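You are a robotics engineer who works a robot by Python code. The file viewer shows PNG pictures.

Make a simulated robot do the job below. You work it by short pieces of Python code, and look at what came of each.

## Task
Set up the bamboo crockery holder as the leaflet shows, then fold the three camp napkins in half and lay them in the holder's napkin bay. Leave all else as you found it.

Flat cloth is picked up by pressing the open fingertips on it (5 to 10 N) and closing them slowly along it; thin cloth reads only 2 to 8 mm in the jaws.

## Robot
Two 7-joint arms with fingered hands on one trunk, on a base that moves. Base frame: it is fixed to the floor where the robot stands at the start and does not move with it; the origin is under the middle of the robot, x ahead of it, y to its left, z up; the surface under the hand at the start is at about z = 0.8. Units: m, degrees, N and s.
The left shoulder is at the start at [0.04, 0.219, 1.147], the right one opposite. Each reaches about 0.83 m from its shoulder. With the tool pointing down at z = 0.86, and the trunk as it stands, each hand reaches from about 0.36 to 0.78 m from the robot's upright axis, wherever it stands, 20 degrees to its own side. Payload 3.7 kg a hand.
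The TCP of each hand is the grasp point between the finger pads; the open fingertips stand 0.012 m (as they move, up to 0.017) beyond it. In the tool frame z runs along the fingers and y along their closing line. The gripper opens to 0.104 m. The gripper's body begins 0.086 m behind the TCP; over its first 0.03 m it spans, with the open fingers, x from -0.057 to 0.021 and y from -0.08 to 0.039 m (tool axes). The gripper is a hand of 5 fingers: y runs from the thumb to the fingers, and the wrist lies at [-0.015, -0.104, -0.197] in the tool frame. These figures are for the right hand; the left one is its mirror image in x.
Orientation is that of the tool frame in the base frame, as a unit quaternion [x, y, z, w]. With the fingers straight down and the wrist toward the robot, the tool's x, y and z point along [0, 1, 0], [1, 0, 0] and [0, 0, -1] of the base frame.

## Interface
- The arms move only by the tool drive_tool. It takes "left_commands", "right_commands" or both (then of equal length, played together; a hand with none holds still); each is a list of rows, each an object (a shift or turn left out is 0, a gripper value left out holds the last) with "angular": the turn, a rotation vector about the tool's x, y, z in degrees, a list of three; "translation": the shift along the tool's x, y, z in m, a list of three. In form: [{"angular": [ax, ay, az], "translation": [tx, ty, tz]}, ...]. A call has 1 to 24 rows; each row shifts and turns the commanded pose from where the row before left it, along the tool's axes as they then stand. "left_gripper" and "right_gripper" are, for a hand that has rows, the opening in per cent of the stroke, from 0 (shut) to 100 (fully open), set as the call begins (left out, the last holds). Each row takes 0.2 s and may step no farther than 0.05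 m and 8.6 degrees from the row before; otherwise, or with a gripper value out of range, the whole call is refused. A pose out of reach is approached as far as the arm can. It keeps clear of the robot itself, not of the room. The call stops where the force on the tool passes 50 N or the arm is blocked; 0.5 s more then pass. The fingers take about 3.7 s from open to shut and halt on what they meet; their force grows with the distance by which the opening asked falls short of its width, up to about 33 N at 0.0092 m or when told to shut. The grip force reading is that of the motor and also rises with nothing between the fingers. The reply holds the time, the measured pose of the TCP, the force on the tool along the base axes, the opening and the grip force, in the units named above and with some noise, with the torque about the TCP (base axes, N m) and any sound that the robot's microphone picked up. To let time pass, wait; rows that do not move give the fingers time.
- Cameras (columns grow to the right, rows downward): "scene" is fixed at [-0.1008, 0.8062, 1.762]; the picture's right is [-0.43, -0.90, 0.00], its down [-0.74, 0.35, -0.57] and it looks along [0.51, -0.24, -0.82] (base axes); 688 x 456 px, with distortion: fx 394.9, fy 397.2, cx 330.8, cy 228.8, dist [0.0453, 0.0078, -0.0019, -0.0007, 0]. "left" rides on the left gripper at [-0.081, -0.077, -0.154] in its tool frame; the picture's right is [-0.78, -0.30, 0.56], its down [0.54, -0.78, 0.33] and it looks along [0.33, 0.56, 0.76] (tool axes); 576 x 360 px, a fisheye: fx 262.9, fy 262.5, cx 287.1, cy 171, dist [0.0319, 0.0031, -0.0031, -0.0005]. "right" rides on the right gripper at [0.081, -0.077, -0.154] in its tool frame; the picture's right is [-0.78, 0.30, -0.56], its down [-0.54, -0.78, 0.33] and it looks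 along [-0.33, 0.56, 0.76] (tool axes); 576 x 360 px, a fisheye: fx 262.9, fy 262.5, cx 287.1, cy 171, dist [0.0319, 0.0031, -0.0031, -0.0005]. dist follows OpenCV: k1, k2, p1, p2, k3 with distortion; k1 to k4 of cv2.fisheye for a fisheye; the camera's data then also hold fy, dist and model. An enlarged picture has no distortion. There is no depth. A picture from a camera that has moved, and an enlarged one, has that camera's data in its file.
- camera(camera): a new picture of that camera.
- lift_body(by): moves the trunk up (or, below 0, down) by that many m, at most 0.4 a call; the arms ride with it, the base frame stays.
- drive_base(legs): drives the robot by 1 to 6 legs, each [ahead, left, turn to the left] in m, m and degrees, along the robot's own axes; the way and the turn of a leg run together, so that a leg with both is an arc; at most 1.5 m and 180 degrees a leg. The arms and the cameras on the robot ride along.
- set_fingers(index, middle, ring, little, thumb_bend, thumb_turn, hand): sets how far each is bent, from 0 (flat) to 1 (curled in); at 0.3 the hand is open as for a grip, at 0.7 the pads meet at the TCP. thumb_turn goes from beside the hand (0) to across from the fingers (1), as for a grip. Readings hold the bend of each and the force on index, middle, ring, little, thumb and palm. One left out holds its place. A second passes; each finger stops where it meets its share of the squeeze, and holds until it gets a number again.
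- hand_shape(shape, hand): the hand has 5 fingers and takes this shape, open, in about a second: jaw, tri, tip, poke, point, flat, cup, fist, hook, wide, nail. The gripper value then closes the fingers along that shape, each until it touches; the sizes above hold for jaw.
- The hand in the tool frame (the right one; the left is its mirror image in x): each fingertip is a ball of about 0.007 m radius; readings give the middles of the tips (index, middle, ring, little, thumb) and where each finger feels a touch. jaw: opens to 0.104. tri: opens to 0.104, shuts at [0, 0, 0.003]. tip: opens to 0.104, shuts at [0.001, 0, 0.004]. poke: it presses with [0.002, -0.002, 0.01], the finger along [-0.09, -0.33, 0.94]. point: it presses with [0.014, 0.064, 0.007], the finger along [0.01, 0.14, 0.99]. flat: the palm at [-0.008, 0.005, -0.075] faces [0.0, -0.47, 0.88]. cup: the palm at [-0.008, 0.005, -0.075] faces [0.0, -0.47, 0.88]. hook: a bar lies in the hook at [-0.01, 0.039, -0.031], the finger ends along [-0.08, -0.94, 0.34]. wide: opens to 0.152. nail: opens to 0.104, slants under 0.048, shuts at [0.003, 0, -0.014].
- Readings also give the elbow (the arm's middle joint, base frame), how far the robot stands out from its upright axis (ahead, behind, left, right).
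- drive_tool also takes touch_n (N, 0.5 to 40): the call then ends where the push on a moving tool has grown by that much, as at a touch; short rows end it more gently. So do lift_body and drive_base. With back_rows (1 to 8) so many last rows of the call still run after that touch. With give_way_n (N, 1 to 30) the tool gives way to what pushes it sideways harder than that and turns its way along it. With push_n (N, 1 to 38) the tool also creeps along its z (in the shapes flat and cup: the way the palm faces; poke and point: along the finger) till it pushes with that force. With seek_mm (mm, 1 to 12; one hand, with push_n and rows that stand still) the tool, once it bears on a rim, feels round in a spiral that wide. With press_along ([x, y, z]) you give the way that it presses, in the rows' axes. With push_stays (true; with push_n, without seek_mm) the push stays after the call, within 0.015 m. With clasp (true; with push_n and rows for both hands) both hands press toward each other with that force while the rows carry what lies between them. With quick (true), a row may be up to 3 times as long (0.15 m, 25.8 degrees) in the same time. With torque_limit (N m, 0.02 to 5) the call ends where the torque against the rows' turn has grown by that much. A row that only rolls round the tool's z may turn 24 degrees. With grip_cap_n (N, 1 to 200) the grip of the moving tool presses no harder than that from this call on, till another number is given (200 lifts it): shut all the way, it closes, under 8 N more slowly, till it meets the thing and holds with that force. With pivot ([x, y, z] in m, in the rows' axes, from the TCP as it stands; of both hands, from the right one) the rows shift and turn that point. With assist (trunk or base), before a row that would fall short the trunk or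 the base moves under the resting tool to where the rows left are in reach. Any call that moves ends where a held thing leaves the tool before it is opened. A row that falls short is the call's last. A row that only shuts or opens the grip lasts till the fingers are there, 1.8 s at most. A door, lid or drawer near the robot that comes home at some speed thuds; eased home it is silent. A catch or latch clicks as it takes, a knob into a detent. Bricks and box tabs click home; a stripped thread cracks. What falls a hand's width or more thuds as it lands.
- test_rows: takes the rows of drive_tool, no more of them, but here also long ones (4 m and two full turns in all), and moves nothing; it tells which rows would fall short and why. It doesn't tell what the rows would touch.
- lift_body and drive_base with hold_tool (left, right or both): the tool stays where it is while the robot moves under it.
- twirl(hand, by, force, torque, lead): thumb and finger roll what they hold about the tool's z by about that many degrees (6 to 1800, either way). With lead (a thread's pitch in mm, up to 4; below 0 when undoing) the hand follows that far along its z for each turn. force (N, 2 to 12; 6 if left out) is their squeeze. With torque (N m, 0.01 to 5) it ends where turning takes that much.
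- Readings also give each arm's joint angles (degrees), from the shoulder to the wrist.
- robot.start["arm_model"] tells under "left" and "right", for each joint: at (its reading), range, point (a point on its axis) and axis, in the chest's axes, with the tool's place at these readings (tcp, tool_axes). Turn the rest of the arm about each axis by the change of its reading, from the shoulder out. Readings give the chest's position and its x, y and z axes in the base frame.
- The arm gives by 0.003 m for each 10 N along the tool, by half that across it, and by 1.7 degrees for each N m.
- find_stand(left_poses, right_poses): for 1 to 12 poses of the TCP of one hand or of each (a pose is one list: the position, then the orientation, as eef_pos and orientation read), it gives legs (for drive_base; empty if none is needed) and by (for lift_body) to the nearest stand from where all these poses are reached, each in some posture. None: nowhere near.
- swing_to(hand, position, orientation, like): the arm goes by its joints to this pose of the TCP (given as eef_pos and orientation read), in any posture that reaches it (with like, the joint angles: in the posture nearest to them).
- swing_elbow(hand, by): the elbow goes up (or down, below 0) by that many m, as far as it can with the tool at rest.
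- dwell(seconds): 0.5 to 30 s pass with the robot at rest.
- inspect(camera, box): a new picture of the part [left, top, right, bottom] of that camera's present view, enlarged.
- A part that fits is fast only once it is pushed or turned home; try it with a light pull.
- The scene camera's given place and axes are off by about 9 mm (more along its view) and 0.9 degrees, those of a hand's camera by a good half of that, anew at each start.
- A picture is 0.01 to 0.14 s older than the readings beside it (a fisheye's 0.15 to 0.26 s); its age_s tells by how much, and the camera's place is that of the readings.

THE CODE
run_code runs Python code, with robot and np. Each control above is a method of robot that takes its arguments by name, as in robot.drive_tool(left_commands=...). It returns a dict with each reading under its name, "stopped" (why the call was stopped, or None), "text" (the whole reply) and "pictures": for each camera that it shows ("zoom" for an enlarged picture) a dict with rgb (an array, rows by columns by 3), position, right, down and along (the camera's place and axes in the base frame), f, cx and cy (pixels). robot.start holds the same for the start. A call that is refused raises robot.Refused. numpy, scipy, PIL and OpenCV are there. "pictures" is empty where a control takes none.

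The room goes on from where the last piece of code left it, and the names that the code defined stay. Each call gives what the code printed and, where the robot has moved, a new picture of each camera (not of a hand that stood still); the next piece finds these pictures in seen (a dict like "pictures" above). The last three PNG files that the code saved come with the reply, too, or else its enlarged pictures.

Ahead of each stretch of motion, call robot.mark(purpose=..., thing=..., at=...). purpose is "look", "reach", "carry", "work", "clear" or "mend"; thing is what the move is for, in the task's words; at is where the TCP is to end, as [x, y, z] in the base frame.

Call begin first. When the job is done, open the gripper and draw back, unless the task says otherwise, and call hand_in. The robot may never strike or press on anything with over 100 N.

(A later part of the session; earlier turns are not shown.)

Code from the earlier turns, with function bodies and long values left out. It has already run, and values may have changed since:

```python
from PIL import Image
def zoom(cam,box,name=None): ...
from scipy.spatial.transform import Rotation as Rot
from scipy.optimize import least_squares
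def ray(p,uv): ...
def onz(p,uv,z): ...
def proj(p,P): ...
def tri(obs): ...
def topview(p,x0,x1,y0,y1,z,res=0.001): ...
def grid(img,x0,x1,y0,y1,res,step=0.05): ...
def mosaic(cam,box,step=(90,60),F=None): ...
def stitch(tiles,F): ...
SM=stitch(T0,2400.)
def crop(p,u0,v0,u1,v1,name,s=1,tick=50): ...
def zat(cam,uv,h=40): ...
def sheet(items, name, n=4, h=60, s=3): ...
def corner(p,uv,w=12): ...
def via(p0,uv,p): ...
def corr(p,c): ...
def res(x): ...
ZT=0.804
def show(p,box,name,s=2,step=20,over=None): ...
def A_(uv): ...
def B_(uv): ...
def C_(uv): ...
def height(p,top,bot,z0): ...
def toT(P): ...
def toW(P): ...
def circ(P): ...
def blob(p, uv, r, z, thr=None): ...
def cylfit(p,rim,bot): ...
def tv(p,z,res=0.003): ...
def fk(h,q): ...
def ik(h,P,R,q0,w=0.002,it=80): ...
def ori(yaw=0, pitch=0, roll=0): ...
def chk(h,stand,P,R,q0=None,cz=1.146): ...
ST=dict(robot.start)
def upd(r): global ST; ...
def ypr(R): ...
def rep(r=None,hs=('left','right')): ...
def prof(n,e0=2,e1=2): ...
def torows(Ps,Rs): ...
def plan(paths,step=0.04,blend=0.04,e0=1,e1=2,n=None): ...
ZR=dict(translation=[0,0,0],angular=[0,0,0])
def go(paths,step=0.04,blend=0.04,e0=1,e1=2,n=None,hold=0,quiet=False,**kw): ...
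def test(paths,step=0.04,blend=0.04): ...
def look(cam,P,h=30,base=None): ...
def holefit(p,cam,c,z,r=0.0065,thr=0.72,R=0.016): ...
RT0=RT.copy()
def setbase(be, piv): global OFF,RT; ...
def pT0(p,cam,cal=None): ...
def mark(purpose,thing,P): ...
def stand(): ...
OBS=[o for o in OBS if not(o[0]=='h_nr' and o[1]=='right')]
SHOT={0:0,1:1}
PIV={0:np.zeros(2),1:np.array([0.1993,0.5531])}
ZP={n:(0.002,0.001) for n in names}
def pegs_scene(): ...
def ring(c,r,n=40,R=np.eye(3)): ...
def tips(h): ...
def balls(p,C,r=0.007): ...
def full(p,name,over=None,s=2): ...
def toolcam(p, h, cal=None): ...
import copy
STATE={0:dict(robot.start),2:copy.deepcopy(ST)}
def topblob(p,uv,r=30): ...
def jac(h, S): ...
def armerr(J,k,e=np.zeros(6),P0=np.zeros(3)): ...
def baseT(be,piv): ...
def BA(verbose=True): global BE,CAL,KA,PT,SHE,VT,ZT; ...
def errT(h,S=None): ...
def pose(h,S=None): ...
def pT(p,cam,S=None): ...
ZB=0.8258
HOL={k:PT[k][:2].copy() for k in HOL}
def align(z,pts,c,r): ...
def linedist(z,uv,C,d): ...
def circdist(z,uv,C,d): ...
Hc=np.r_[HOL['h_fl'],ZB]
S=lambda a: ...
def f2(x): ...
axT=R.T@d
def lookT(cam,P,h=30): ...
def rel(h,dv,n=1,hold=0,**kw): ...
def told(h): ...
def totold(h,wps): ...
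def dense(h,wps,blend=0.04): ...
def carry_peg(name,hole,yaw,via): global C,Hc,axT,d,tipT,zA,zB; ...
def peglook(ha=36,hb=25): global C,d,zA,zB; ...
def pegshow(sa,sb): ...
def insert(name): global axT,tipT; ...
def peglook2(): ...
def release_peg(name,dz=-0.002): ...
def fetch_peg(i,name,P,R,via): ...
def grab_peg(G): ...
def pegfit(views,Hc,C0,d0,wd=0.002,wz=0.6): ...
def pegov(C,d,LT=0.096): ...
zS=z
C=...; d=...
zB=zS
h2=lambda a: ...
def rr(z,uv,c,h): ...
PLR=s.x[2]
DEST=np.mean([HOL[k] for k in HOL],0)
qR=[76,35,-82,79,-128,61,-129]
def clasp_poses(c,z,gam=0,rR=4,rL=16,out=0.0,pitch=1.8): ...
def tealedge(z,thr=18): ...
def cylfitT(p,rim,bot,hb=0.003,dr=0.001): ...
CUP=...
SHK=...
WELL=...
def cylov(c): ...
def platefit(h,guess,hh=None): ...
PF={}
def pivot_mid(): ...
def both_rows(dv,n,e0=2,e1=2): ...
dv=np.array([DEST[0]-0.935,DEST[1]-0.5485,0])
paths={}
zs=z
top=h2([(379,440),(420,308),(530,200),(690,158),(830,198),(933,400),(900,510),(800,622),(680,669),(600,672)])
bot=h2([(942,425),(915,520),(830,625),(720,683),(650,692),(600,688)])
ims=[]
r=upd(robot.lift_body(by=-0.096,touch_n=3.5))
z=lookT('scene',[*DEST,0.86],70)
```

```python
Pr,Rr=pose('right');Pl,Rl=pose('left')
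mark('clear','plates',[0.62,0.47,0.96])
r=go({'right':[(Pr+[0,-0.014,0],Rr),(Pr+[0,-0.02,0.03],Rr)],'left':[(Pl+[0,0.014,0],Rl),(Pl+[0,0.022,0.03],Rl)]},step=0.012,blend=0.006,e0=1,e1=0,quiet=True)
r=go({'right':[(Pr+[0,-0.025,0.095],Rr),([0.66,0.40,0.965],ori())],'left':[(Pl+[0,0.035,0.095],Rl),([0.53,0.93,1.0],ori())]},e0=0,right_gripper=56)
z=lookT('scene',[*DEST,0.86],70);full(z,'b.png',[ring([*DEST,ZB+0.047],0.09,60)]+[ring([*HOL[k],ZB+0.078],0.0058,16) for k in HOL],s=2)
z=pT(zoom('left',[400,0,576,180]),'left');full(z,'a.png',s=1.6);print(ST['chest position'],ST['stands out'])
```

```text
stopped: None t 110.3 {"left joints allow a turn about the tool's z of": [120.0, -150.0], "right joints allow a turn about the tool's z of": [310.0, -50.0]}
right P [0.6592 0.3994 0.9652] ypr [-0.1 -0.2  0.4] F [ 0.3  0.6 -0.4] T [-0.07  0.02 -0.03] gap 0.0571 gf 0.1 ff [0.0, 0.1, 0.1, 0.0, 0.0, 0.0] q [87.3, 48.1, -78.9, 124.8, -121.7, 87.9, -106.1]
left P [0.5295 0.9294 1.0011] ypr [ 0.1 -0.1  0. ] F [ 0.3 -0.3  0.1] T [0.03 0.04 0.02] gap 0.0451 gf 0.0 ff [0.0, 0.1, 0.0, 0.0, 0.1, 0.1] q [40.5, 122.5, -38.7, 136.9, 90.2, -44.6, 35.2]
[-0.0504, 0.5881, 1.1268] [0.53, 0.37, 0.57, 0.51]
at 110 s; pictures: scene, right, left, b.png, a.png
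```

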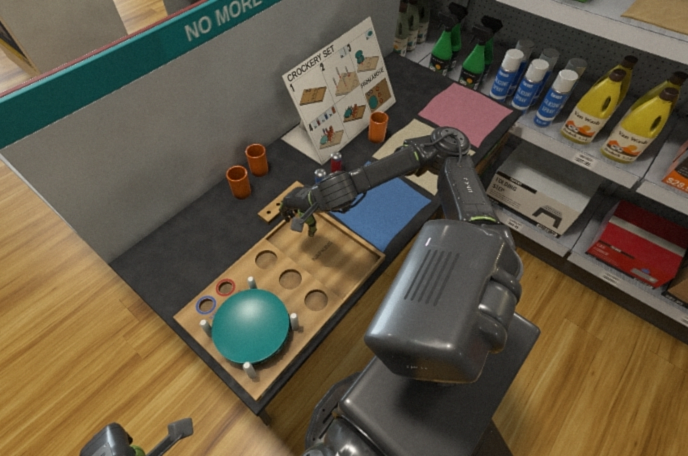

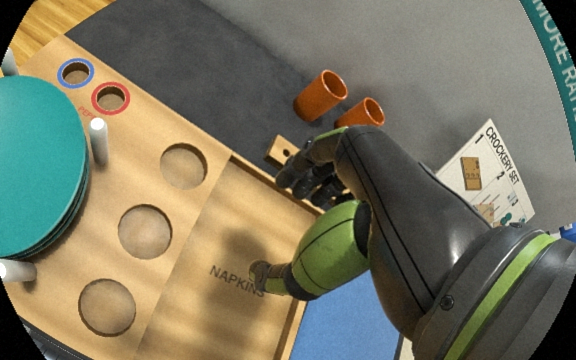

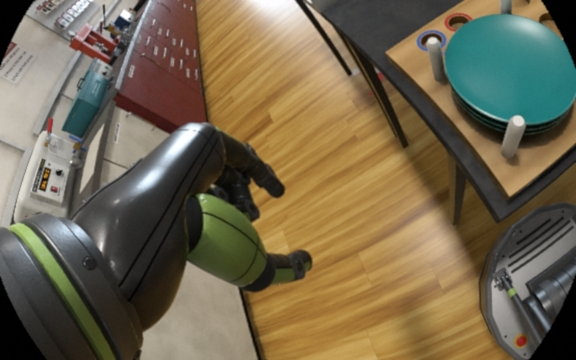

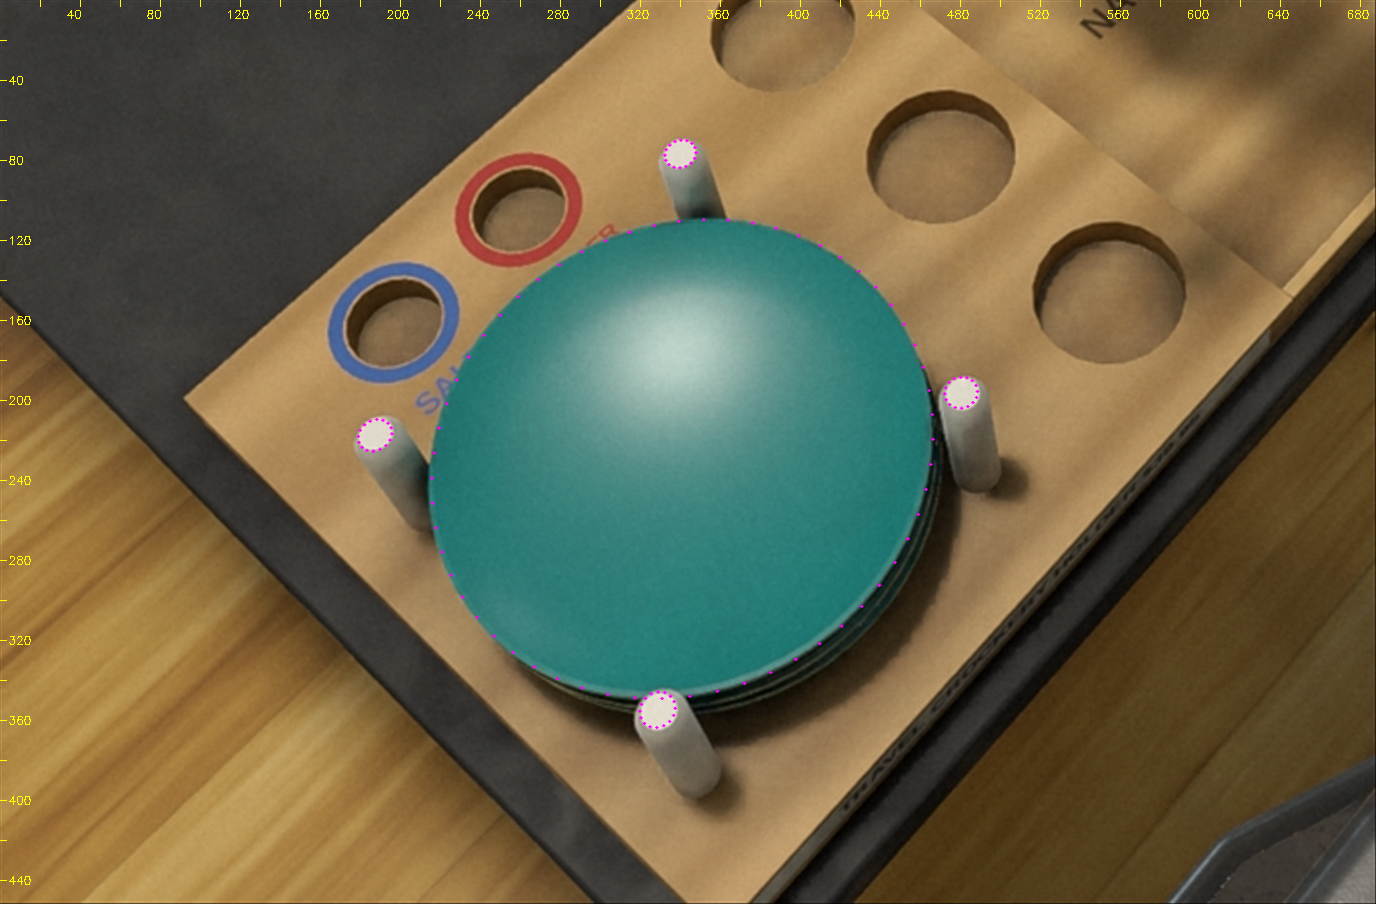

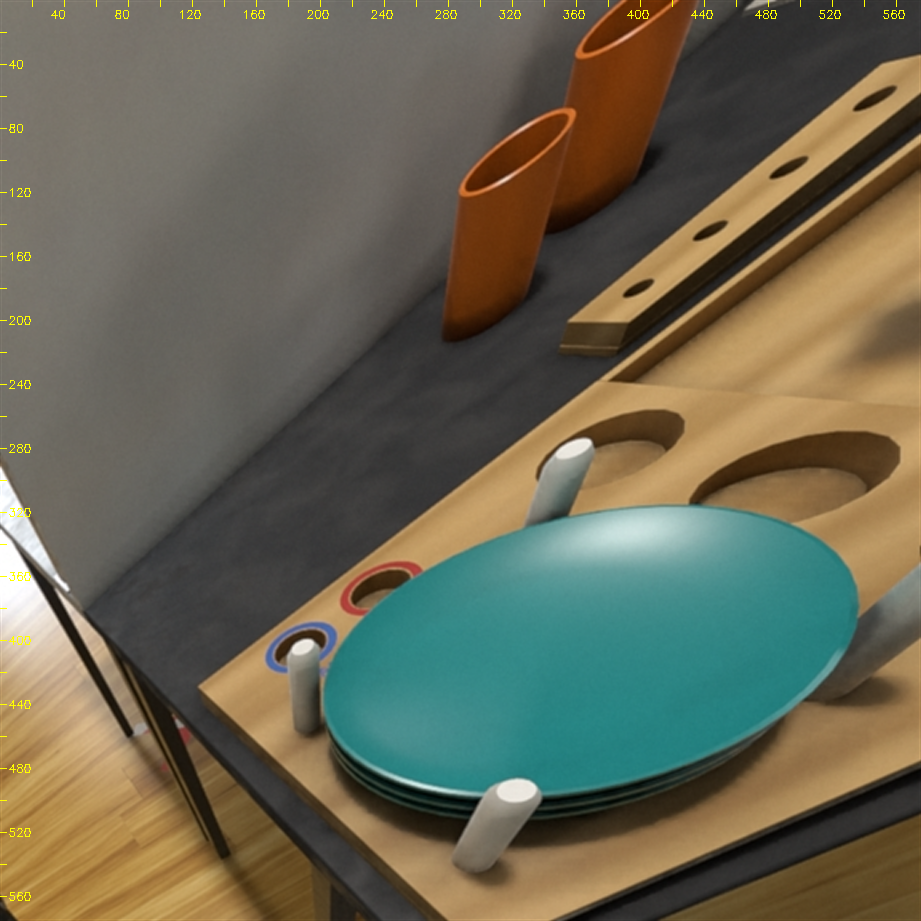

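```python
Sx=pT(seen['scene'],'scene')
for zz in (0.9,1.05,1.2): print(zz,onz(Sx,[(341,403),(372,358),(338,410)],zz)[:,:2]-stand()[:2])
zoom('scene',[280,320,440,456],'a.png')
WC=[w[0] for w in WELL]
tests=[('pep',[.801,.085,.851],ori(-5)),('salt',[.791,.172,.851],ori(0)),('pepw',[*WC[3],.86],ori(30)),('saltw',[*WC[4],.86],ori(35)),('saltw up',[*WC[4],.96],ori(35)),
('cup1',[.966,.349,.872],ori(10,3)),('cup2',[.990,.249,.872],ori(3,7)),('cup2 up',[.990,.249,.92],ori(3,7)),('cup3',[.792,-.1245,.872],ori(-25)),('far',[*WC[0],.88],ori(35,7)),('mid',[*WC[1],.88],ori(45,3)),('near',[*WC[2],.88],ori(60)),('near up',[*WC[2],.93],ori(60))]
for st in [(0.245,0.45,0),(0.235,0.42,0),(0.23,0.38,0)]:
    print(st)
    for n,P,R in tests:
        q,e,el=chk('right',st,P,R,q0=qR,cz=1.127)
        print('  ',n,q.round(0),round(e,4),el.round(2))
```

```text
0.9 [[ 0.1267  0.0875]
 [ 0.1324 -0.0257]
 [ 0.1232  0.1015]]
1.05 [[0.1117 0.1117]
 [0.1164 0.0179]
 [0.1087 0.1232]]
1.2 [[0.0967 0.1358]
 [0.1004 0.0616]
 [0.0943 0.145 ]]
(0.245, 0.45, 0)
   pep [  72.   64.  -81.   94. -123.   55. -136.] 0.0 [ 0.43 -0.05  1.08]
   salt [  73.   58.  -82.  102. -129.   60. -128.] 0.0001 [ 0.46 -0.03  1.07]
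   pepw [  77.   -1.  -87.   80. -133.   68. -124.] 0.0 [0.59 0.25 1.06]
   saltw [  77.  -12.  -87.   65. -130.   63. -131.] 0.0001 [0.58 0.32 1.06]
   saltw up [  88.  -13.  -81.   66. -122.   71. -134.] 0.0 [0.59 0.32 1.12]
   cup1 [  80.   12.  -80.   44. -119.   51. -153.] 0.0001 [0.59 0.18 1.08]
   cup2 [  79.   20.  -79.   42. -120.   46. -154.] 0.0002 [0.58 0.14 1.07]
   cup2 up [  83.   21.  -78.   45. -118.   51. -154.] 0.0001 [0.59 0.13 1.1 ]
   cup3 [  74.   71.  -78.   70. -111.   51. -150.] 0.0001 [ 0.4  -0.07  1.1 ]
   far [  76.   27.  -86.  109. -137.   64. -125.] 0.0001 [0.57 0.1  1.06]
   mid [  75.   29.  -87.  124. -134.   68. -126.] 0.0001 [0.56 0.09 1.06]
   near [  75.   29.  -88.  136. -130.   70. -130.] 0.0 [0.56 0.09 1.05]
   near up [  82.   28.  -83.  136. -120.   73. -130.] 0.0001 [0.57 0.1  1.09]
(0.235, 0.42, 0)
   pep [  73.   60.  -81.   94. -126.   57. -132.] 0.0002 [ 0.44 -0.07  1.08]
   salt [  74.   53.  -82.  100. -130.   63. -125.] 0.0 [ 0.47 -0.04  1.07]
   pepw [  77.   -7.  -87.   71. -132.   66. -126.] 0.0 [0.58 0.26 1.06]
   saltw [  78.  -20.  -87.   53. -129.   61. -136.] 0.0 [0.56 0.32 1.07]
   saltw up [  88.  -20.  -80.   54. -121.   69. -138.] 0.0001 [0.57 0.32 1.12]
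   cup1 [  81.    4.  -80.   33. -118.   50. -156.] 0.0002 [0.59 0.19 1.08]
   cup2 [  80.   14.  -79.   35. -120.   45. -155.] 0.0001 [0.58 0.14 1.08]
   cup2 up [  84.   15.  -78.   38. -119.   51. -155.] 0.0001 [0.58 0.14 1.1 ]
   cup3 [  74.   70.  -79.   74. -115.   54. -144.] 0.0 [ 0.4  -0.09  1.1 ]
   far [  76.   21.  -86.  104. -137.   64. -125.] 0.0001 [0.57 0.1  1.06]
   mid [  76.   23.  -87.  118. -134.   69. -125.] 0.0 [0.57 0.09 1.06]
   near [  76.   23.  -88.  130. -130.   70. -130.] 0.0 [0.57 0.09 1.05]
   near up [  82.   22.  -83.  131. -121.   73. -129.] 0.0 [0.57 0.1  1.09]
(0.23, 0.38, 0)
   pep [  74.   55.  -82.   95. -129.   61. -127.] 0.0 [ 0.46 -0.09  1.07]
   salt [  74.   47.  -83.  100. -133.   66. -120.] 0.0 [ 0.49 -0.06  1.07]
   pepw [  78.  -16.  -87.   59. -131.   64. -129.] 0.0002 [0.56 0.26 1.06]
   saltw [  74.  -20.  -81.   52. -135.   61. -136.] 0.041 [0.55 0.29 1.05]
   saltw up [  97.  -20.  -96.   53. -107.   58. -132.] 0.0359 [0.56 0.29 1.16]
   cup1 [  82.   -8.  -77.   15. -116.   47. -163.] 0.0002 [0.58 0.22 1.09]
   cup2 [  80.    6.  -79.   27. -121.   45. -155.] 0.0001 [0.58 0.14 1.08]
   cup2 up [  85.    8.  -78.   31. -120.   50. -154.] 0.0 [0.59 0.13 1.1 ]
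   cup3 [  74.   68.  -79.   79. -120.   57. -136.] 0.0 [ 0.4  -0.13  1.09]
   far [  77.   14.  -87.   98. -138.   64. -124.] 0.0001 [0.57 0.1  1.06]
   mid [  76.   16.  -87.  112. -135.   69. -124.] 0.0 [0.57 0.09 1.06]
   near [  76.   15.  -89.  124. -131.   71. -129.] 0.0 [0.57 0.1  1.05]
   near up [  82.   14.  -84.  124. -122.   74. -128.] 0.0 [0.58 0.1  1.09]
at 110 s; pictures: a.png
```

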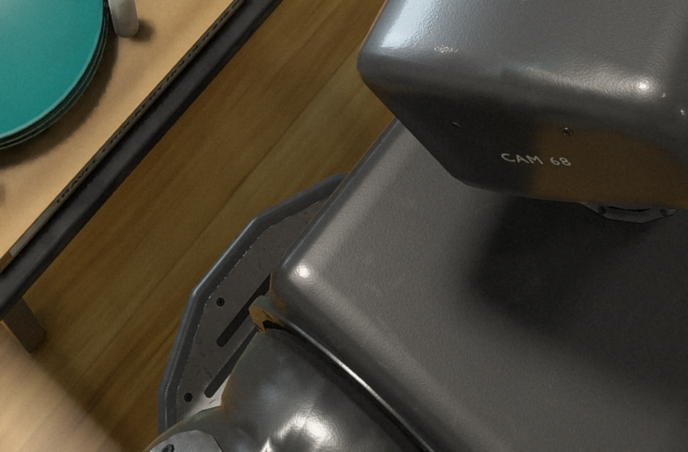

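```python
GS=np.array([-0.0025,0.0008,0])
R=ori(-5);G=np.r_[SHK[1][:2],0]-R@GS
mark('reach','pepper shaker',[G[0],G[1],0.851])
r=upd(robot.drive_base(legs=[[0.044,-0.095,0]]));rep(r,['right']);print(stand())
r=go({'right':[([G[0]-0.01,G[1]+0.02,0.94],R),([G[0],G[1],0.905],R)]})
def shov(c,z0=None): 
    z0=ZT if z0 is None else z0
    return [ring([c[0],c[1],z0+0.001],0.0168,40),ring([c[0],c[1],z0+0.068],0.0168,40)]
z=lookT('right',[0.795,0.125,0.84],80);zA=z;full(z,'a.png',shov(SHK[0])+shov(SHK[1])+balls(z,tips('right')),s=1.5);
```

```text
stopped: None t 112.0 {}
right P [0.7023 0.302  0.9645] ypr [-0.1 -0.2  0.4] F [ 0.2  0.4 -0.6] T [-0.04 -0.01 -0.02] gap 0.0571 gf 0.2 ff [0.0, 0.0, 0.0, 0.0, 0.0, 0.0] q [87.3, 48.2, -79.0, 124.7, -121.8, 87.8, -106.2]
[ 0.2451  0.4515 -0.4306]
stopped: None t 114.4 {"right joints allow a turn about the tool's z of": [150.0, -20.0]}
right P [0.8002 0.0875 0.9053] ypr [-5.   0.1 -0.1] F [ 0.2  0.7 -0.4] T [-0.08 -0.01 -0.04] gap 0.0571 gf 0.0 ff [0.0, 0.0, 0.0, 0.1, 0.0, 0.0] q [78.2, 65.1, -78.5, 96.1, -117.8, 61.1, -139.6]
at 114 s; pictures: scene, right, left, a.png
```

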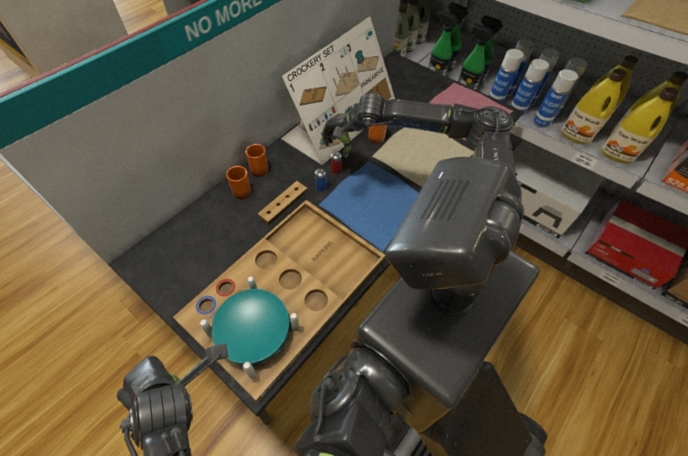

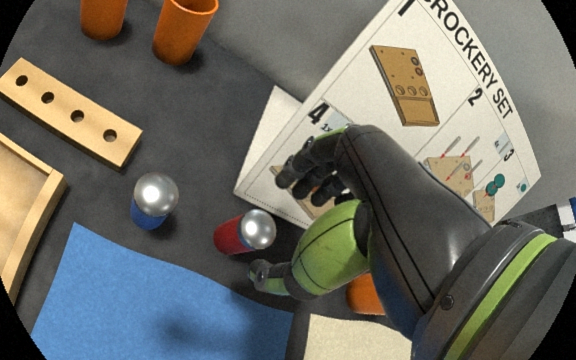

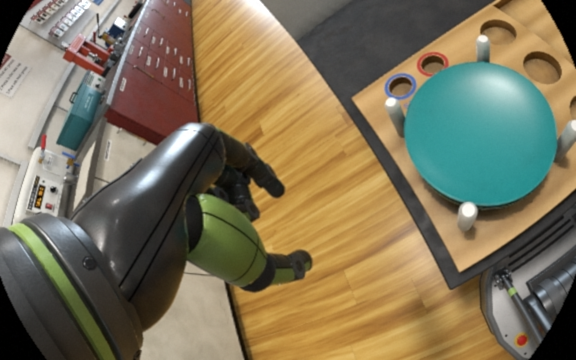

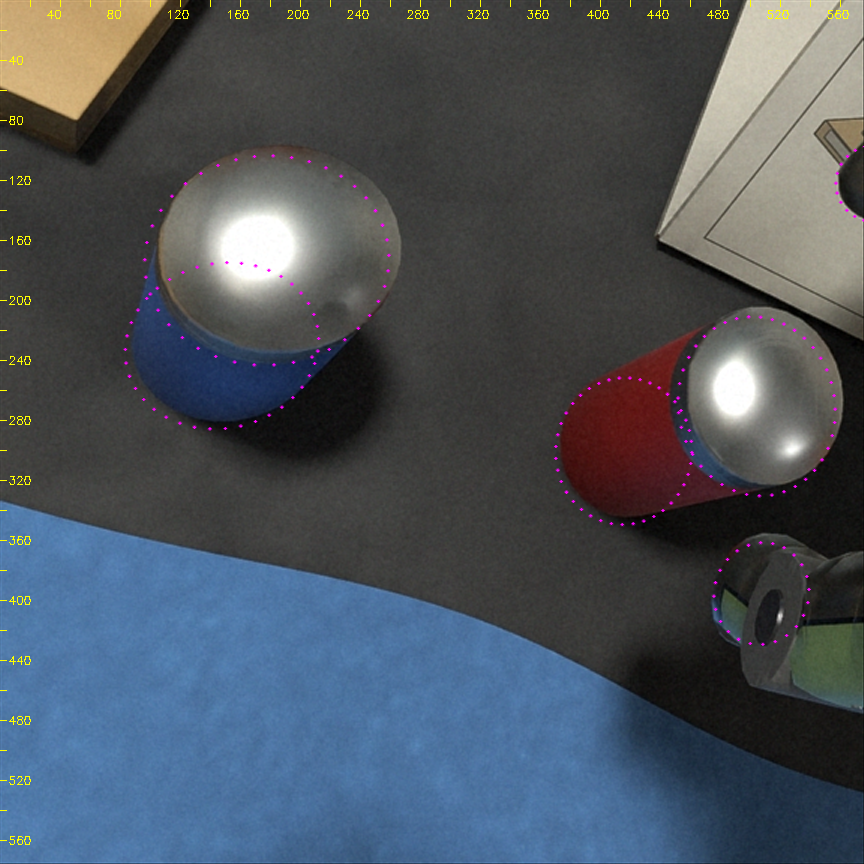

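```python
def newstand():
    k=max(PIV)+1;x,y,t=ST['robot x, y, heading'];pv=(np.array([x,y,0])@RT0)[:2]
    Rz,tz=baseT(BE[k-1],PIV[k-1]);PIV[k]=pv;BE[k]=np.r_[(Rz@np.r_[pv,0]+tz)[:2]-pv,BE[k-1][2]];return k
def newshot():
    n=max(STATE)+1;STATE[n]=copy.deepcopy(ST);SHOT[n]=max(PIV);return n
def addcorners(cam,n,nms,w=14):
    items=[]
    for k in nms:
        z=lookT(cam,PT[k],35);uv=corner(z,corner(z,proj(z,PT[k])[0],w+8),7)
        items.append((k,z,uv));OBS.append((k,cam,n,z['raw'],uv))
    return items
newstand();n=newshot()
it=addcorners('right',n,['blue_fl','blue_fr','beige_fl','leaf2','rack0','bayfr'])
it2=[]
for k in ['h_fl','h_nl','h_fr']:
    Pk=np.r_[HOL[k],ZB+0.078];z=lookT('left',Pk,30);c,a=topblob(z,proj(z,Pk)[0],60);it2.append((k,z,c))
    zs=lookT('scene',Pk,30);cs_,a=topblob(zs,proj(zs,Pk)[0],25);it2.append((k,zs,cs_))
    OBS.append(('top'+k,'left',n,z['raw'],c));OBS.append(('top'+k,'scene',0,zs['raw'],cs_));ZP['top'+k]=(0.103,0.001)
sheet(it+it2,'a.png',n=6,h=56,s=2)
```

```text
at 114 s; pictures: a.png
```

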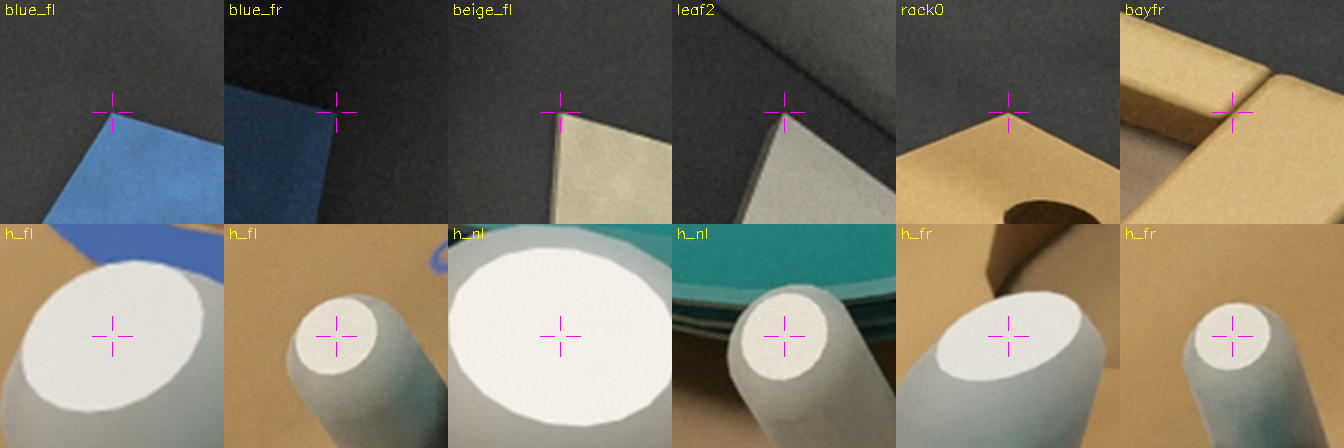

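```python
OBS=[o for o in OBS if not(o[0]=='bayfr' and o[2]==n)]
BA();setbase(BE[2],PIV[2]);SMT=pT(SM,'scene')
def remeasure():
    global CUP,SHK,WELL,WC,SMT,ZB
    SMT=pT(SM,'scene');ZB=np.mean([PT[k][2] for k in HOL])
    CUP=[cylfitT(SMT,A_([(38,405),(175,302),(288,385),(150,487),(85,332),(250,453)]),A_([(135,672),(215,708),(290,683),(333,625)])),
    cylfitT(SMT,A_([(272,132),(398,39),(508,115),(380,207),(315,68),(470,177)]),A_([(350,402),(430,435),(500,413),(541,362)])),
    cylfitT(SMT,2*np.array([(843,191),(870,173),(898,190),(870,208)]),2*np.array([(842,255),(865,266),(887,255)]))]
    SHK=[cylfitT(SMT,A_([(1112,388),(1246,385),(1178,436)]),A_([(1122,575),(1182,608),(1240,580)]),0.001,0),cylfitT(SMT,A_([(1304,180),(1434,178),(1368,224)]),A_([(1308,370),(1366,400),(1424,368)]),0.001,0)]
    WELL=[circ(onz(SMT,C_(pts),ZB)) for pts in [[(511,160),(585,97),(647,148),(572,214),(540,112),(625,192)],[(656,278),(730,211),(795,268),(720,336),(685,226),(770,316)],[(810,402),(885,333),(954,397),(880,467),(835,350),(930,447)],[(288,330),(338,284),(378,318),(328,364)],[(171,435),(222,386),(263,421),(212,471)]]]
    WC=[w[0] for w in WELL]
remeasure();z=pT(zA['raw'],'right')
cp=least_squares(lambda x:rr(z,S([(560,445),(575,490),(625,516),(590,395)]),x,ZT+0.001)-0.0167,SHK[1][:2]).x
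cb=least_squares(lambda x:rr(z,S([(130,350),(160,400),(215,422),(280,404)]),x,ZT+0.001)-0.0167,SHK[0][:2]).x
print(SHK,cp,cb,ZT,ZB);rep(None,['right'])
```

```text
cost 33.43380633872914 294 178 ZT 0.8003970223669236 BE {1: array([ 0.0017, -0.0024, -0.0009]), 2: array([ 0.0005, -0.0013, -0.002 ])} VT [0.0009] maxres 3.091971415396588 259
scene [ 0.0013  0.0008 -0.014 ] [-0.374  -0.0321 -0.5294]
left [-0.0003 -0.0015  0.0012] [0.3488 0.6059 0.152 ]
right [ 0.0063 -0.0014  0.0027] [0.0873 0.3313 0.0809]
left [ 0.0649 -0.2444 -0.0024  0.2031  0.2191 -0.     -0.0215] [-0.0005 -0.0005  0.0005]
right [-0.0939  0.1544 -0.0378 -0.1162 -0.3468  0.1906  0.1433] [ 0.0007  0.0004 -0.0008]
bayfr [0.7735 0.2656 0.8254]
bfr [0.779  0.2538 0.826 ]
h_fl [0.6757 0.7111 0.8251]
h_fr [0.6749 0.5658 0.8256]
h_nl [0.5304 0.7117 0.8254]
h_nr [0.5299 0.5663 0.8256]
peg0 [0.8359 0.3581 0.9   ]
peg1 [0.836  0.318  0.8996]
peg2 [0.8359 0.2779 0.8994]
peg3 [0.8346 0.238  0.9002]
rack0 [0.8574 0.3831 0.8205]
rack1 [0.8138 0.3833 0.8209]
toph_fl [0.6754 0.7107 0.9034]
toph_fr [0.6747 0.566  0.9033]
toph_nl [0.5295 0.7121 0.9033]
{('left', 0): [-0.1, 0.1, -0.0], ('left', 1): [-0.1, -0.2, -0.1], ('left', 2): [-0.0, -0.0, -0.0], ('left', 6): [0.1, 0.0, 0.3], ('right', 0): [0.2, -0.1, 0.4], ('right', 1): [0.3, 0.0, -0.0], ('right', 2): [-0.1, 0.5, -0.5], ('right', 3): [-0.1, -0.3, -0.0], ('right', 6): [-0.1, -0.0, 0.0]}
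[array([0.7915, 0.1716, 0.0169, 0.0681]), array([0.8016, 0.0847, 0.0169, 0.0682])] [0.801  0.0843] [0.791  0.1723] 0.8003970223669236 0.8254379896344088
right P [0.7988 0.0886 0.9058] ypr [-5.   0.2 -0.2] F [ 0.2  0.7 -0.4] T [-0.08 -0.01 -0.04] gap 0.0571 gf 0.0 ff [0.0, 0.0, 0.0, 0.1, 0.0, 0.0] q [78.2, 65.1, -78.5, 96.1, -117.8, 61.1, -139.6]
at 114 s; pictures: none, as the robot has not moved
```

```python
HOL={k:PT[k][:2].copy() for k in HOL}
R=ori(-5);G=np.r_[(cp+SHK[1][:2])/2,0]-R@GS
r=go({'right':[([G[0],G[1],0.892],R),([G[0],G[1],0.852],R)]},step=0.02,blend=0.005,quiet=True)
r=upd(robot.drive_tool(right_commands=[ZR],right_gripper=26));rep(r,['right']);print(ST['right_fingertips'])
def carry_to(name,c,R,baseT_,via,lift=0.03,hover=0.008):
    global Hc
    P0,R0h=pose('right');Hc=np.r_[c,ZB];H=Hc+[0,0,hover]-R@baseT_
    mark('carry',name,H-[0,0,hover+0.018])
    return go({'right':[(P0+[0,0,lift],R0h)]+via+[(H+[0,0,0.03],R),(H,R)]},step=0.036,blend=0.025,e0=2,e1=2)
if ST['right_finger_force']>8:
    P0,R0h=pose('right');bT=np.r_[GS[:2],P0[2]-ZT-0.001]
    # stay beyond the pegs, above the salt shaker
    r=carry_to('pepper shaker',WC[3],ori(30),bT,[([0.785,0.16,0.955],ori(0)),([0.755,0.5,0.95],ori(25))],lift=0.10);print(ST['right_fingertips'])
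    def cyllook(rad,ht,rw,ha=48,hb=28,hs=18):
        global zA,zB,zS,C,d
        P,R=pose('right');C=P+R@bT;d=R@axT;Rd=Rot.align_vectors([d],[[0,0,1]])[0].as_matrix()
        ov=[ring(C,rad,40,Rd),ring(C+ht*d,rad,40,Rd),ring(Hc,rw,60)]
        zA=lookT('right',Hc+[0,0,0.02],ha);zB=lookT('left',Hc+[0,0,0.03],hb);zS=lookT('scene',Hc+[0,0,0.02],hs)
        full(zA,'a.png',ov,s=1.5);full(zB,'b.png',ov,s=1.5);full(zS,'c.png',ov,s=1.5)
    axT=np.array([0,0,-1.]);cyllook(0.0168,0.067,0.0191,hb=36)
```

```text
stopped: None t 117.0 {'left_mean force': [0.31, -0.13, 0.28], 'right_mean force': [0.04, 0.7, -0.4], 'right_touch': [[0.005, 0.0165, 0.004], [-0.0077, 0.0157, 0.0033], None, None, [-0.0011, -0.0156, 0.0031]], "right joints allow a turn about the tool's z of": [140.0, -20.0]}
right P [0.8008 0.0873 0.8519] ypr [-5.2 -0.1  0.2] F [ 0.5  0.6 -0.4] T [-0.08 -0.02 -0.02] gap 0.0286 gf 7.4 ff [4.8, 3.5, 0.1, 0.0, 7.9, 0.0] q [72.5, 63.9, -80.3, 93.6, -121.6, 54.5, -137.5]
[[0.0069, 0.0213, 0.0045], [-0.011, 0.0211, 0.0043], [-0.0277, 0.0133, -0.0001], [-0.0432, 0.0166, -0.011], [-0.0004, -0.0223, 0.0034]]
at 117 s; pictures: scene, right
```

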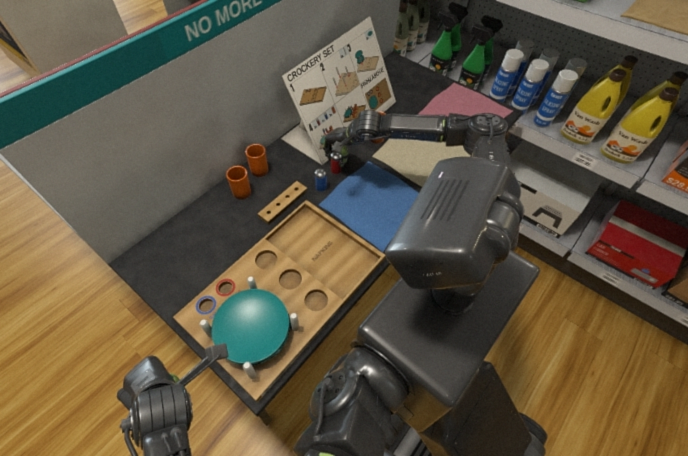

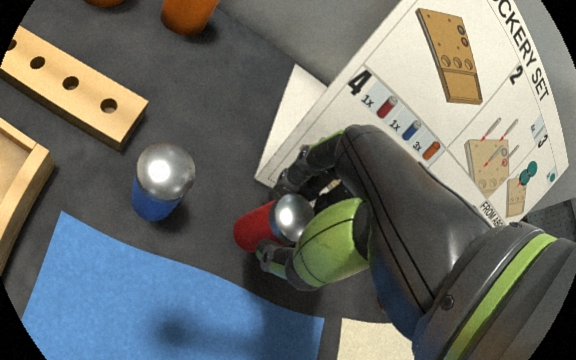

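```python
P0,R0h=pose('right');bT=np.r_[GS[:2],P0[2]-ZT-0.001]
r=carry_to('pepper shaker',WC[3],ori(30),bT,[([0.785,0.18,0.957],ori(0)),([0.755,0.52,0.95],ori(25))],lift=0.10);print(ST['right_fingertips'])
def cyllook(rad,ht,rw,ha=48,hb=28,hs=18):
    global zA,zB,zS,C,d
    P,R=pose('right');C=P+R@bT;d=R@axT;Rd=Rot.align_vectors([d],[[0,0,1]])[0].as_matrix()
    ov=[ring(C,rad,40,Rd),ring(C+ht*d,rad,40,Rd),ring(Hc,rw,60)]
    zA=lookT('right',Hc+[0,0,0.02],ha);zB=lookT('left',Hc+[0,0,0.03],hb);zS=lookT('scene',Hc+[0,0,0.02],hs)
    full(zA,'a.png',ov,s=1.5);full(zB,'b.png',ov,s=1.5);full(zS,'c.png',ov,s=1.5)
axT=np.array([0,0,-1.]);cyllook(0.0168,0.067,0.0191,hb=36)
```

```text
stopped: None t 122.5 {'right_touch': [[0.0044, 0.0148, 0.005], [-0.0074, 0.0151, 0.0039], None, None, [-0.0009, -0.0176, 0.0027]], "right joints allow a turn about the tool's z of": [60.0, -30.0]}
right P [0.7415 0.6083 0.8838] ypr [30.   0.1  0.1] F [ 0.3  0.5 -1.1] T [-0.05  0.   -0.02] gap 0.0259 gf 0.9 ff [1.8, 1.4, 0.0, 0.1, 2.9, 0.0] q [82.8, 0.0, -88.9, 83.1, -127.9, 68.1, -122.0]
[[0.0057, 0.0201, 0.0042], [-0.0116, 0.0197, 0.0042], [-0.0277, 0.0133, -0.0001], [-0.0427, 0.0148, -0.0128], [0.0, -0.024, 0.003]]
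at 122 s; pictures: scene, right, a.png, b.png, c.png
```

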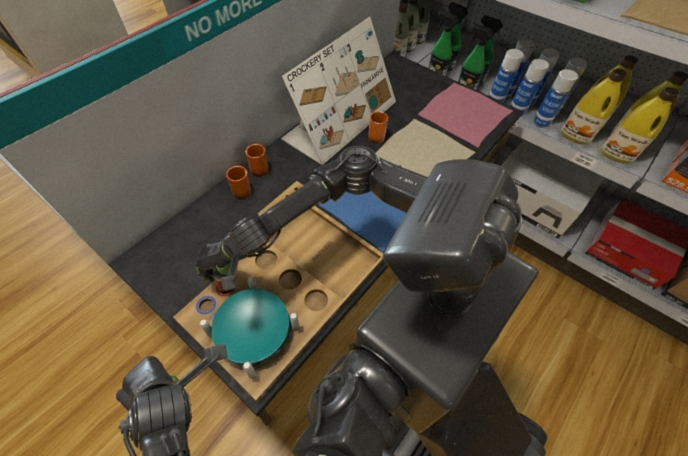

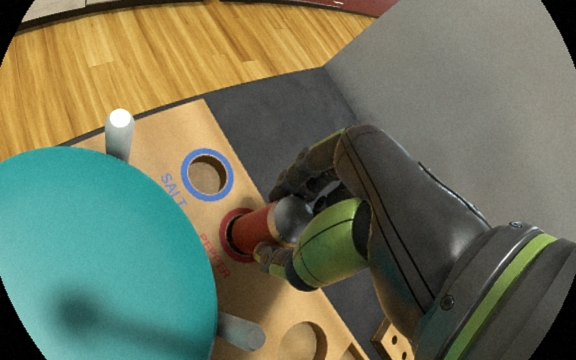

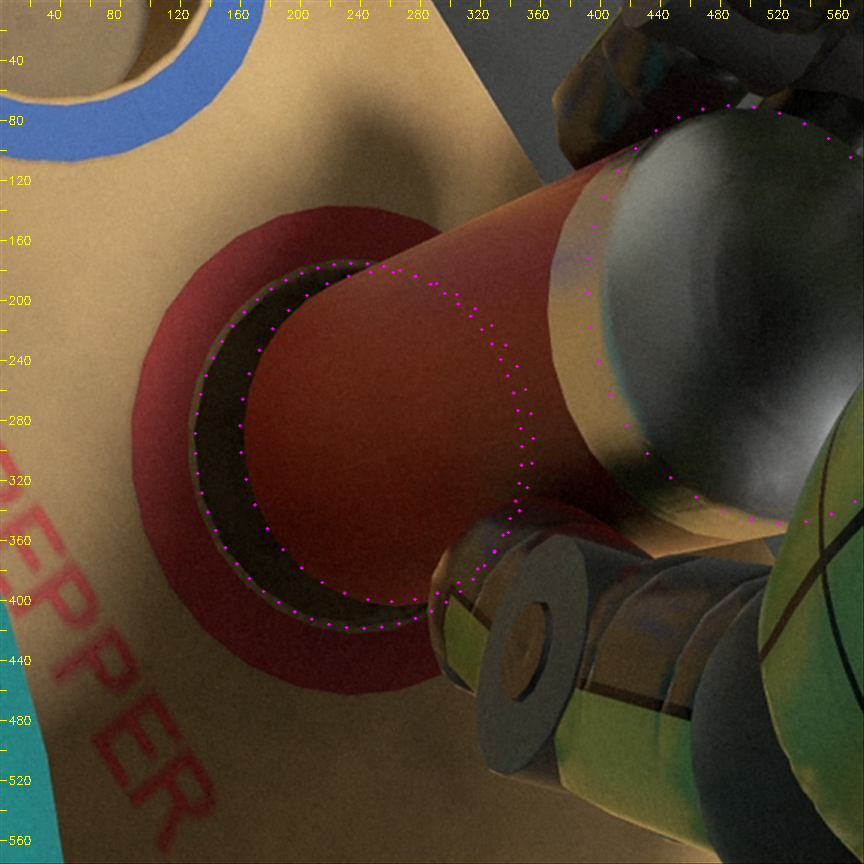

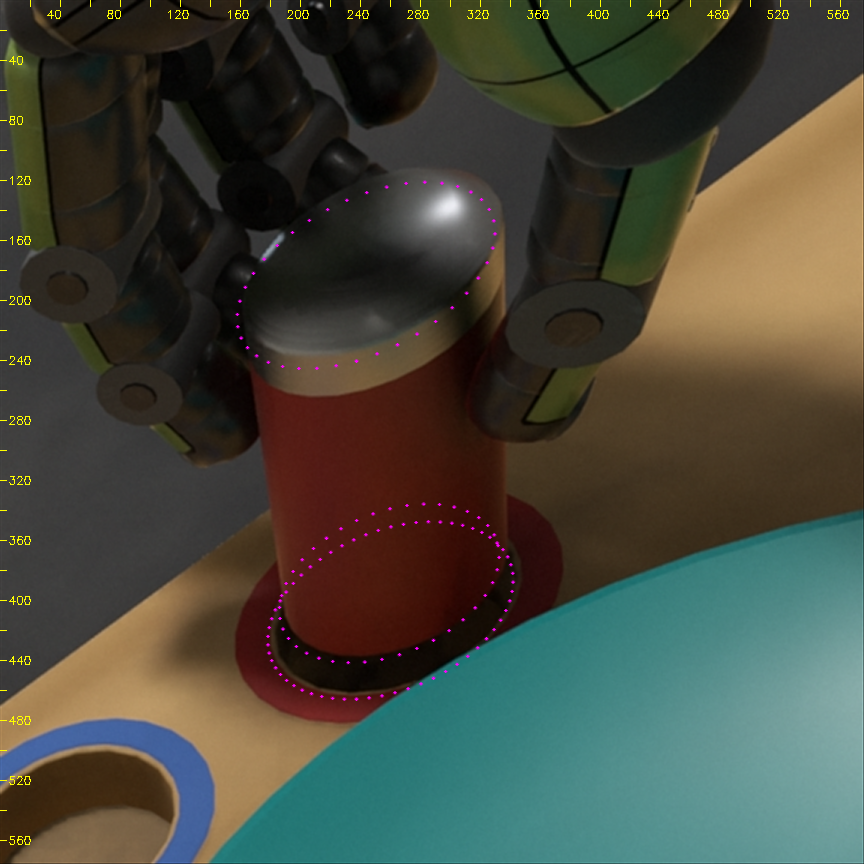

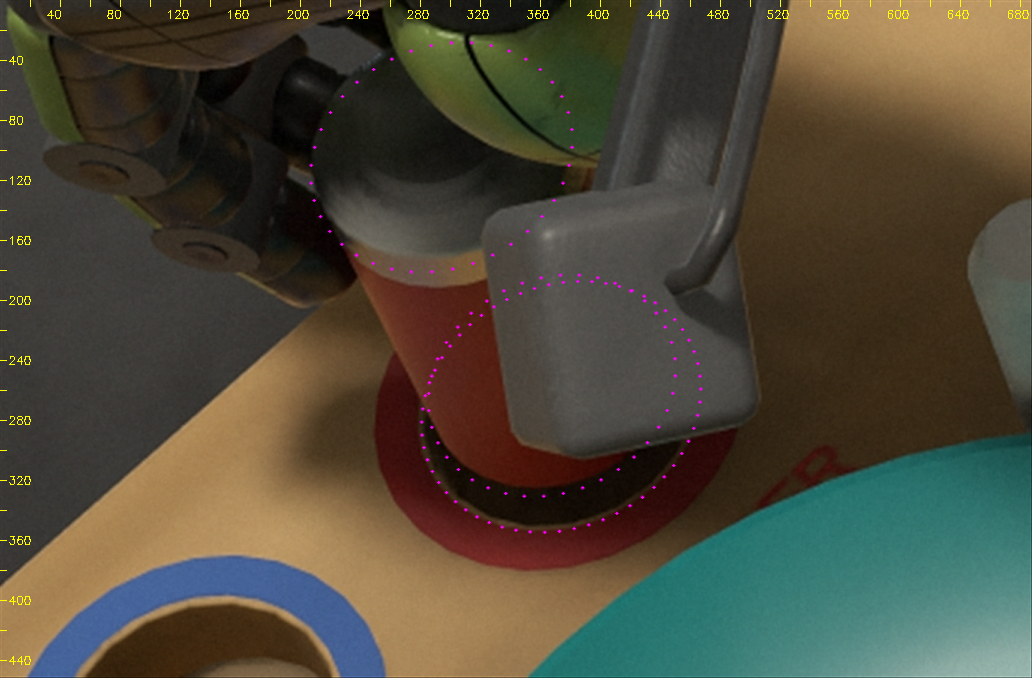

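```python
P,R=pose('right')
r=go({'right':[(P+[0,0,-0.029],R)]},step=0.005,e0=0,e1=0,touch_n=2.5)
P2,R2=pose('right');print('base rel',P2+R2@bT-Hc)
z=lookT('left',Hc+[0,0,0.03],36);full(z,'a.png',[ring(Hc,0.0191,60),ring(Hc+[0,0,0.068-0.018],0.0168,40)],s=1.2);
```

```text
stopped: stopped in row 6 (right hand): the force on the tool changed by as much as was asked; the commanded pose now lies on the row's line, as far along as the tool got t 124.4 {'right_touch': [[0.0043, 0.0141, 0.0041], [-0.0076, 0.0136, 0.0035], None, None, [-0.0013, -0.0182, 0.0042]], "right joints allow a turn about the tool's z of": [60.0, -30.0], 'stopped in row 6 (right hand)': "the force on the tool changed by as much as was asked; the commanded pose now lies on the row's line, as far along as the tool got"}
right P [0.7419 0.609  0.8603] ypr [30.   0.1  0.1] F [ 0.3  0.6 -1.1] T [-0.06  0.02 -0.01] gap 0.0252 gf 0.3 ff [1.0, 1.2, 0.0, 0.0, 1.9, 0.1] q [79.6, -0.2, -89.8, 82.1, -131.0, 66.6, -121.7]
base rel [-0.0004  0.0008 -0.0157]
at 124 s; pictures: scene, right, a.png
```

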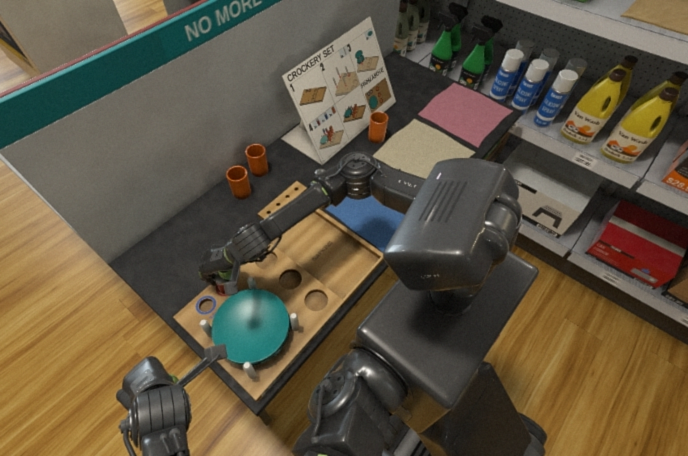

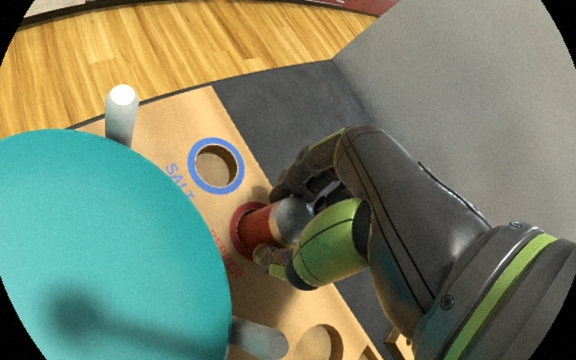

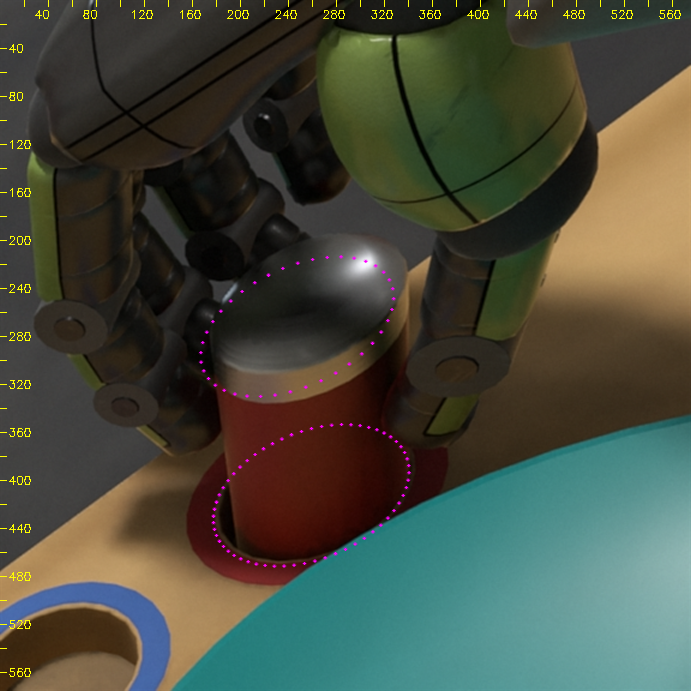

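```python
def release(name,g,dz=-0.002,n=2):
    P,R=pose('right');mark('clear',name,P+[0,0,0.06])
    upd(robot.drive_tool(right_commands=[dict(translation=(R.T@[0,0,dz]).tolist(),angular=[0,0,0])]+[ZR]*n,right_gripper=g));return P,R
P,R=release('pepper shaker',52,n=3)
Rg=ori(0);G=np.r_[(cb+SHK[0][:2])/2,0]-Rg@GS;mark('reach','salt shaker',[G[0],G[1],0.852])
r=go({'right':[(P+[0.003,0,0.085],R),([G[0]-0.005,G[1]+0.02,0.935],Rg),([G[0],G[1],0.895],Rg),([G[0],G[1],0.852],Rg)]},blend=[0.025,0.025,0.008],step=0.036,e1=3)
r=upd(robot.drive_tool(right_commands=[ZR],right_gripper=22));rep(r,['right']);print(ST['right_fingertips'])
if ST['right_finger_force']>6:
    P0,R0h=pose('right');bT=np.r_[GS[:2],P0[2]-ZT-0.002]
    r=carry_to('salt shaker',WC[4],ori(35),bT,[([0.785,0.28,0.95],ori(8)),([0.755,0.6,0.955],ori(32))],lift=0.09);print(ST['right_fingertips'])
    cyllook(0.0168,0.067,0.0191,hb=36)
```

```text
stopped: None t 130.6 {"right joints allow a turn about the tool's z of": [160.0, -20.0]}
right P [0.7905 0.1744 0.852 ] ypr [ 0.1 -0.   0. ] F [ 0.2  0.6 -0.5] T [-0.06 -0.03 -0.03] gap 0.054 gf 0.1 ff [0.0, 0.0, 0.0, 0.1, 0.0, 0.1] q [74.3, 58.1, -83.6, 101.5, -127.4, 58.7, -128.6]
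stopped: None t 131.7 {'left_mean force': [0.28, 0.1, 0.09], 'right_mean force': [-0.16, 0.56, -0.42], 'right_touch': [[0.0034, 0.0176, 0.0036], [-0.0089, 0.0181, 0.0039], None, None, [-0.001, -0.0145, 0.0017]], "right joints allow a turn about the tool's z of": [160.0, -20.0]}
right P [0.791  0.1746 0.852 ] ypr [ 0.2 -0.   0. ] F [-0.   0.4 -0.5] T [-0.05 -0.04 -0.03] gap 0.0259 gf 21.2 ff [14.5, 9.1, 0.0, 0.0, 22.9, 0.0] q [74.3, 58.0, -83.6, 101.3, -127.4, 58.7, -128.6]
[[0.0056, 0.0227, 0.0039], [-0.0114, 0.0223, 0.0048], [-0.0284, 0.017, 0.001], [-0.0423, 0.0187, -0.0118], [-0.0006, -0.018, 0.0017]]
stopped: None t 136.2 {'right_touch': [[0.0038, 0.0165, 0.0045], [-0.0093, 0.0165, 0.0041], None, None, [-0.0008, -0.0156, 0.0023]], "right joints allow a turn about the tool's z of": [30.0, -20.0]}
right P [0.7427 0.6731 0.882 ] ypr [34.8 -0.2  0. ] F [ 0.2  0.7 -1.1] T [-0.06 -0.02 -0.02] gap 0.0257 gf 10.7 ff [5.6, 3.6, 0.0, 0.0, 8.0, 0.0] q [83.3, -11.3, -90.0, 68.3, -124.2, 63.0, -129.1]
[[0.0063, 0.0202, 0.0041], [-0.0116, 0.0213, 0.0039], [-0.0276, 0.0154, 0.0012], [-0.0429, 0.0169, -0.0122], [-0.0003, -0.0214, 0.0028]]
at 136 s; pictures: scene, right, a.png, b.png, c.png
```

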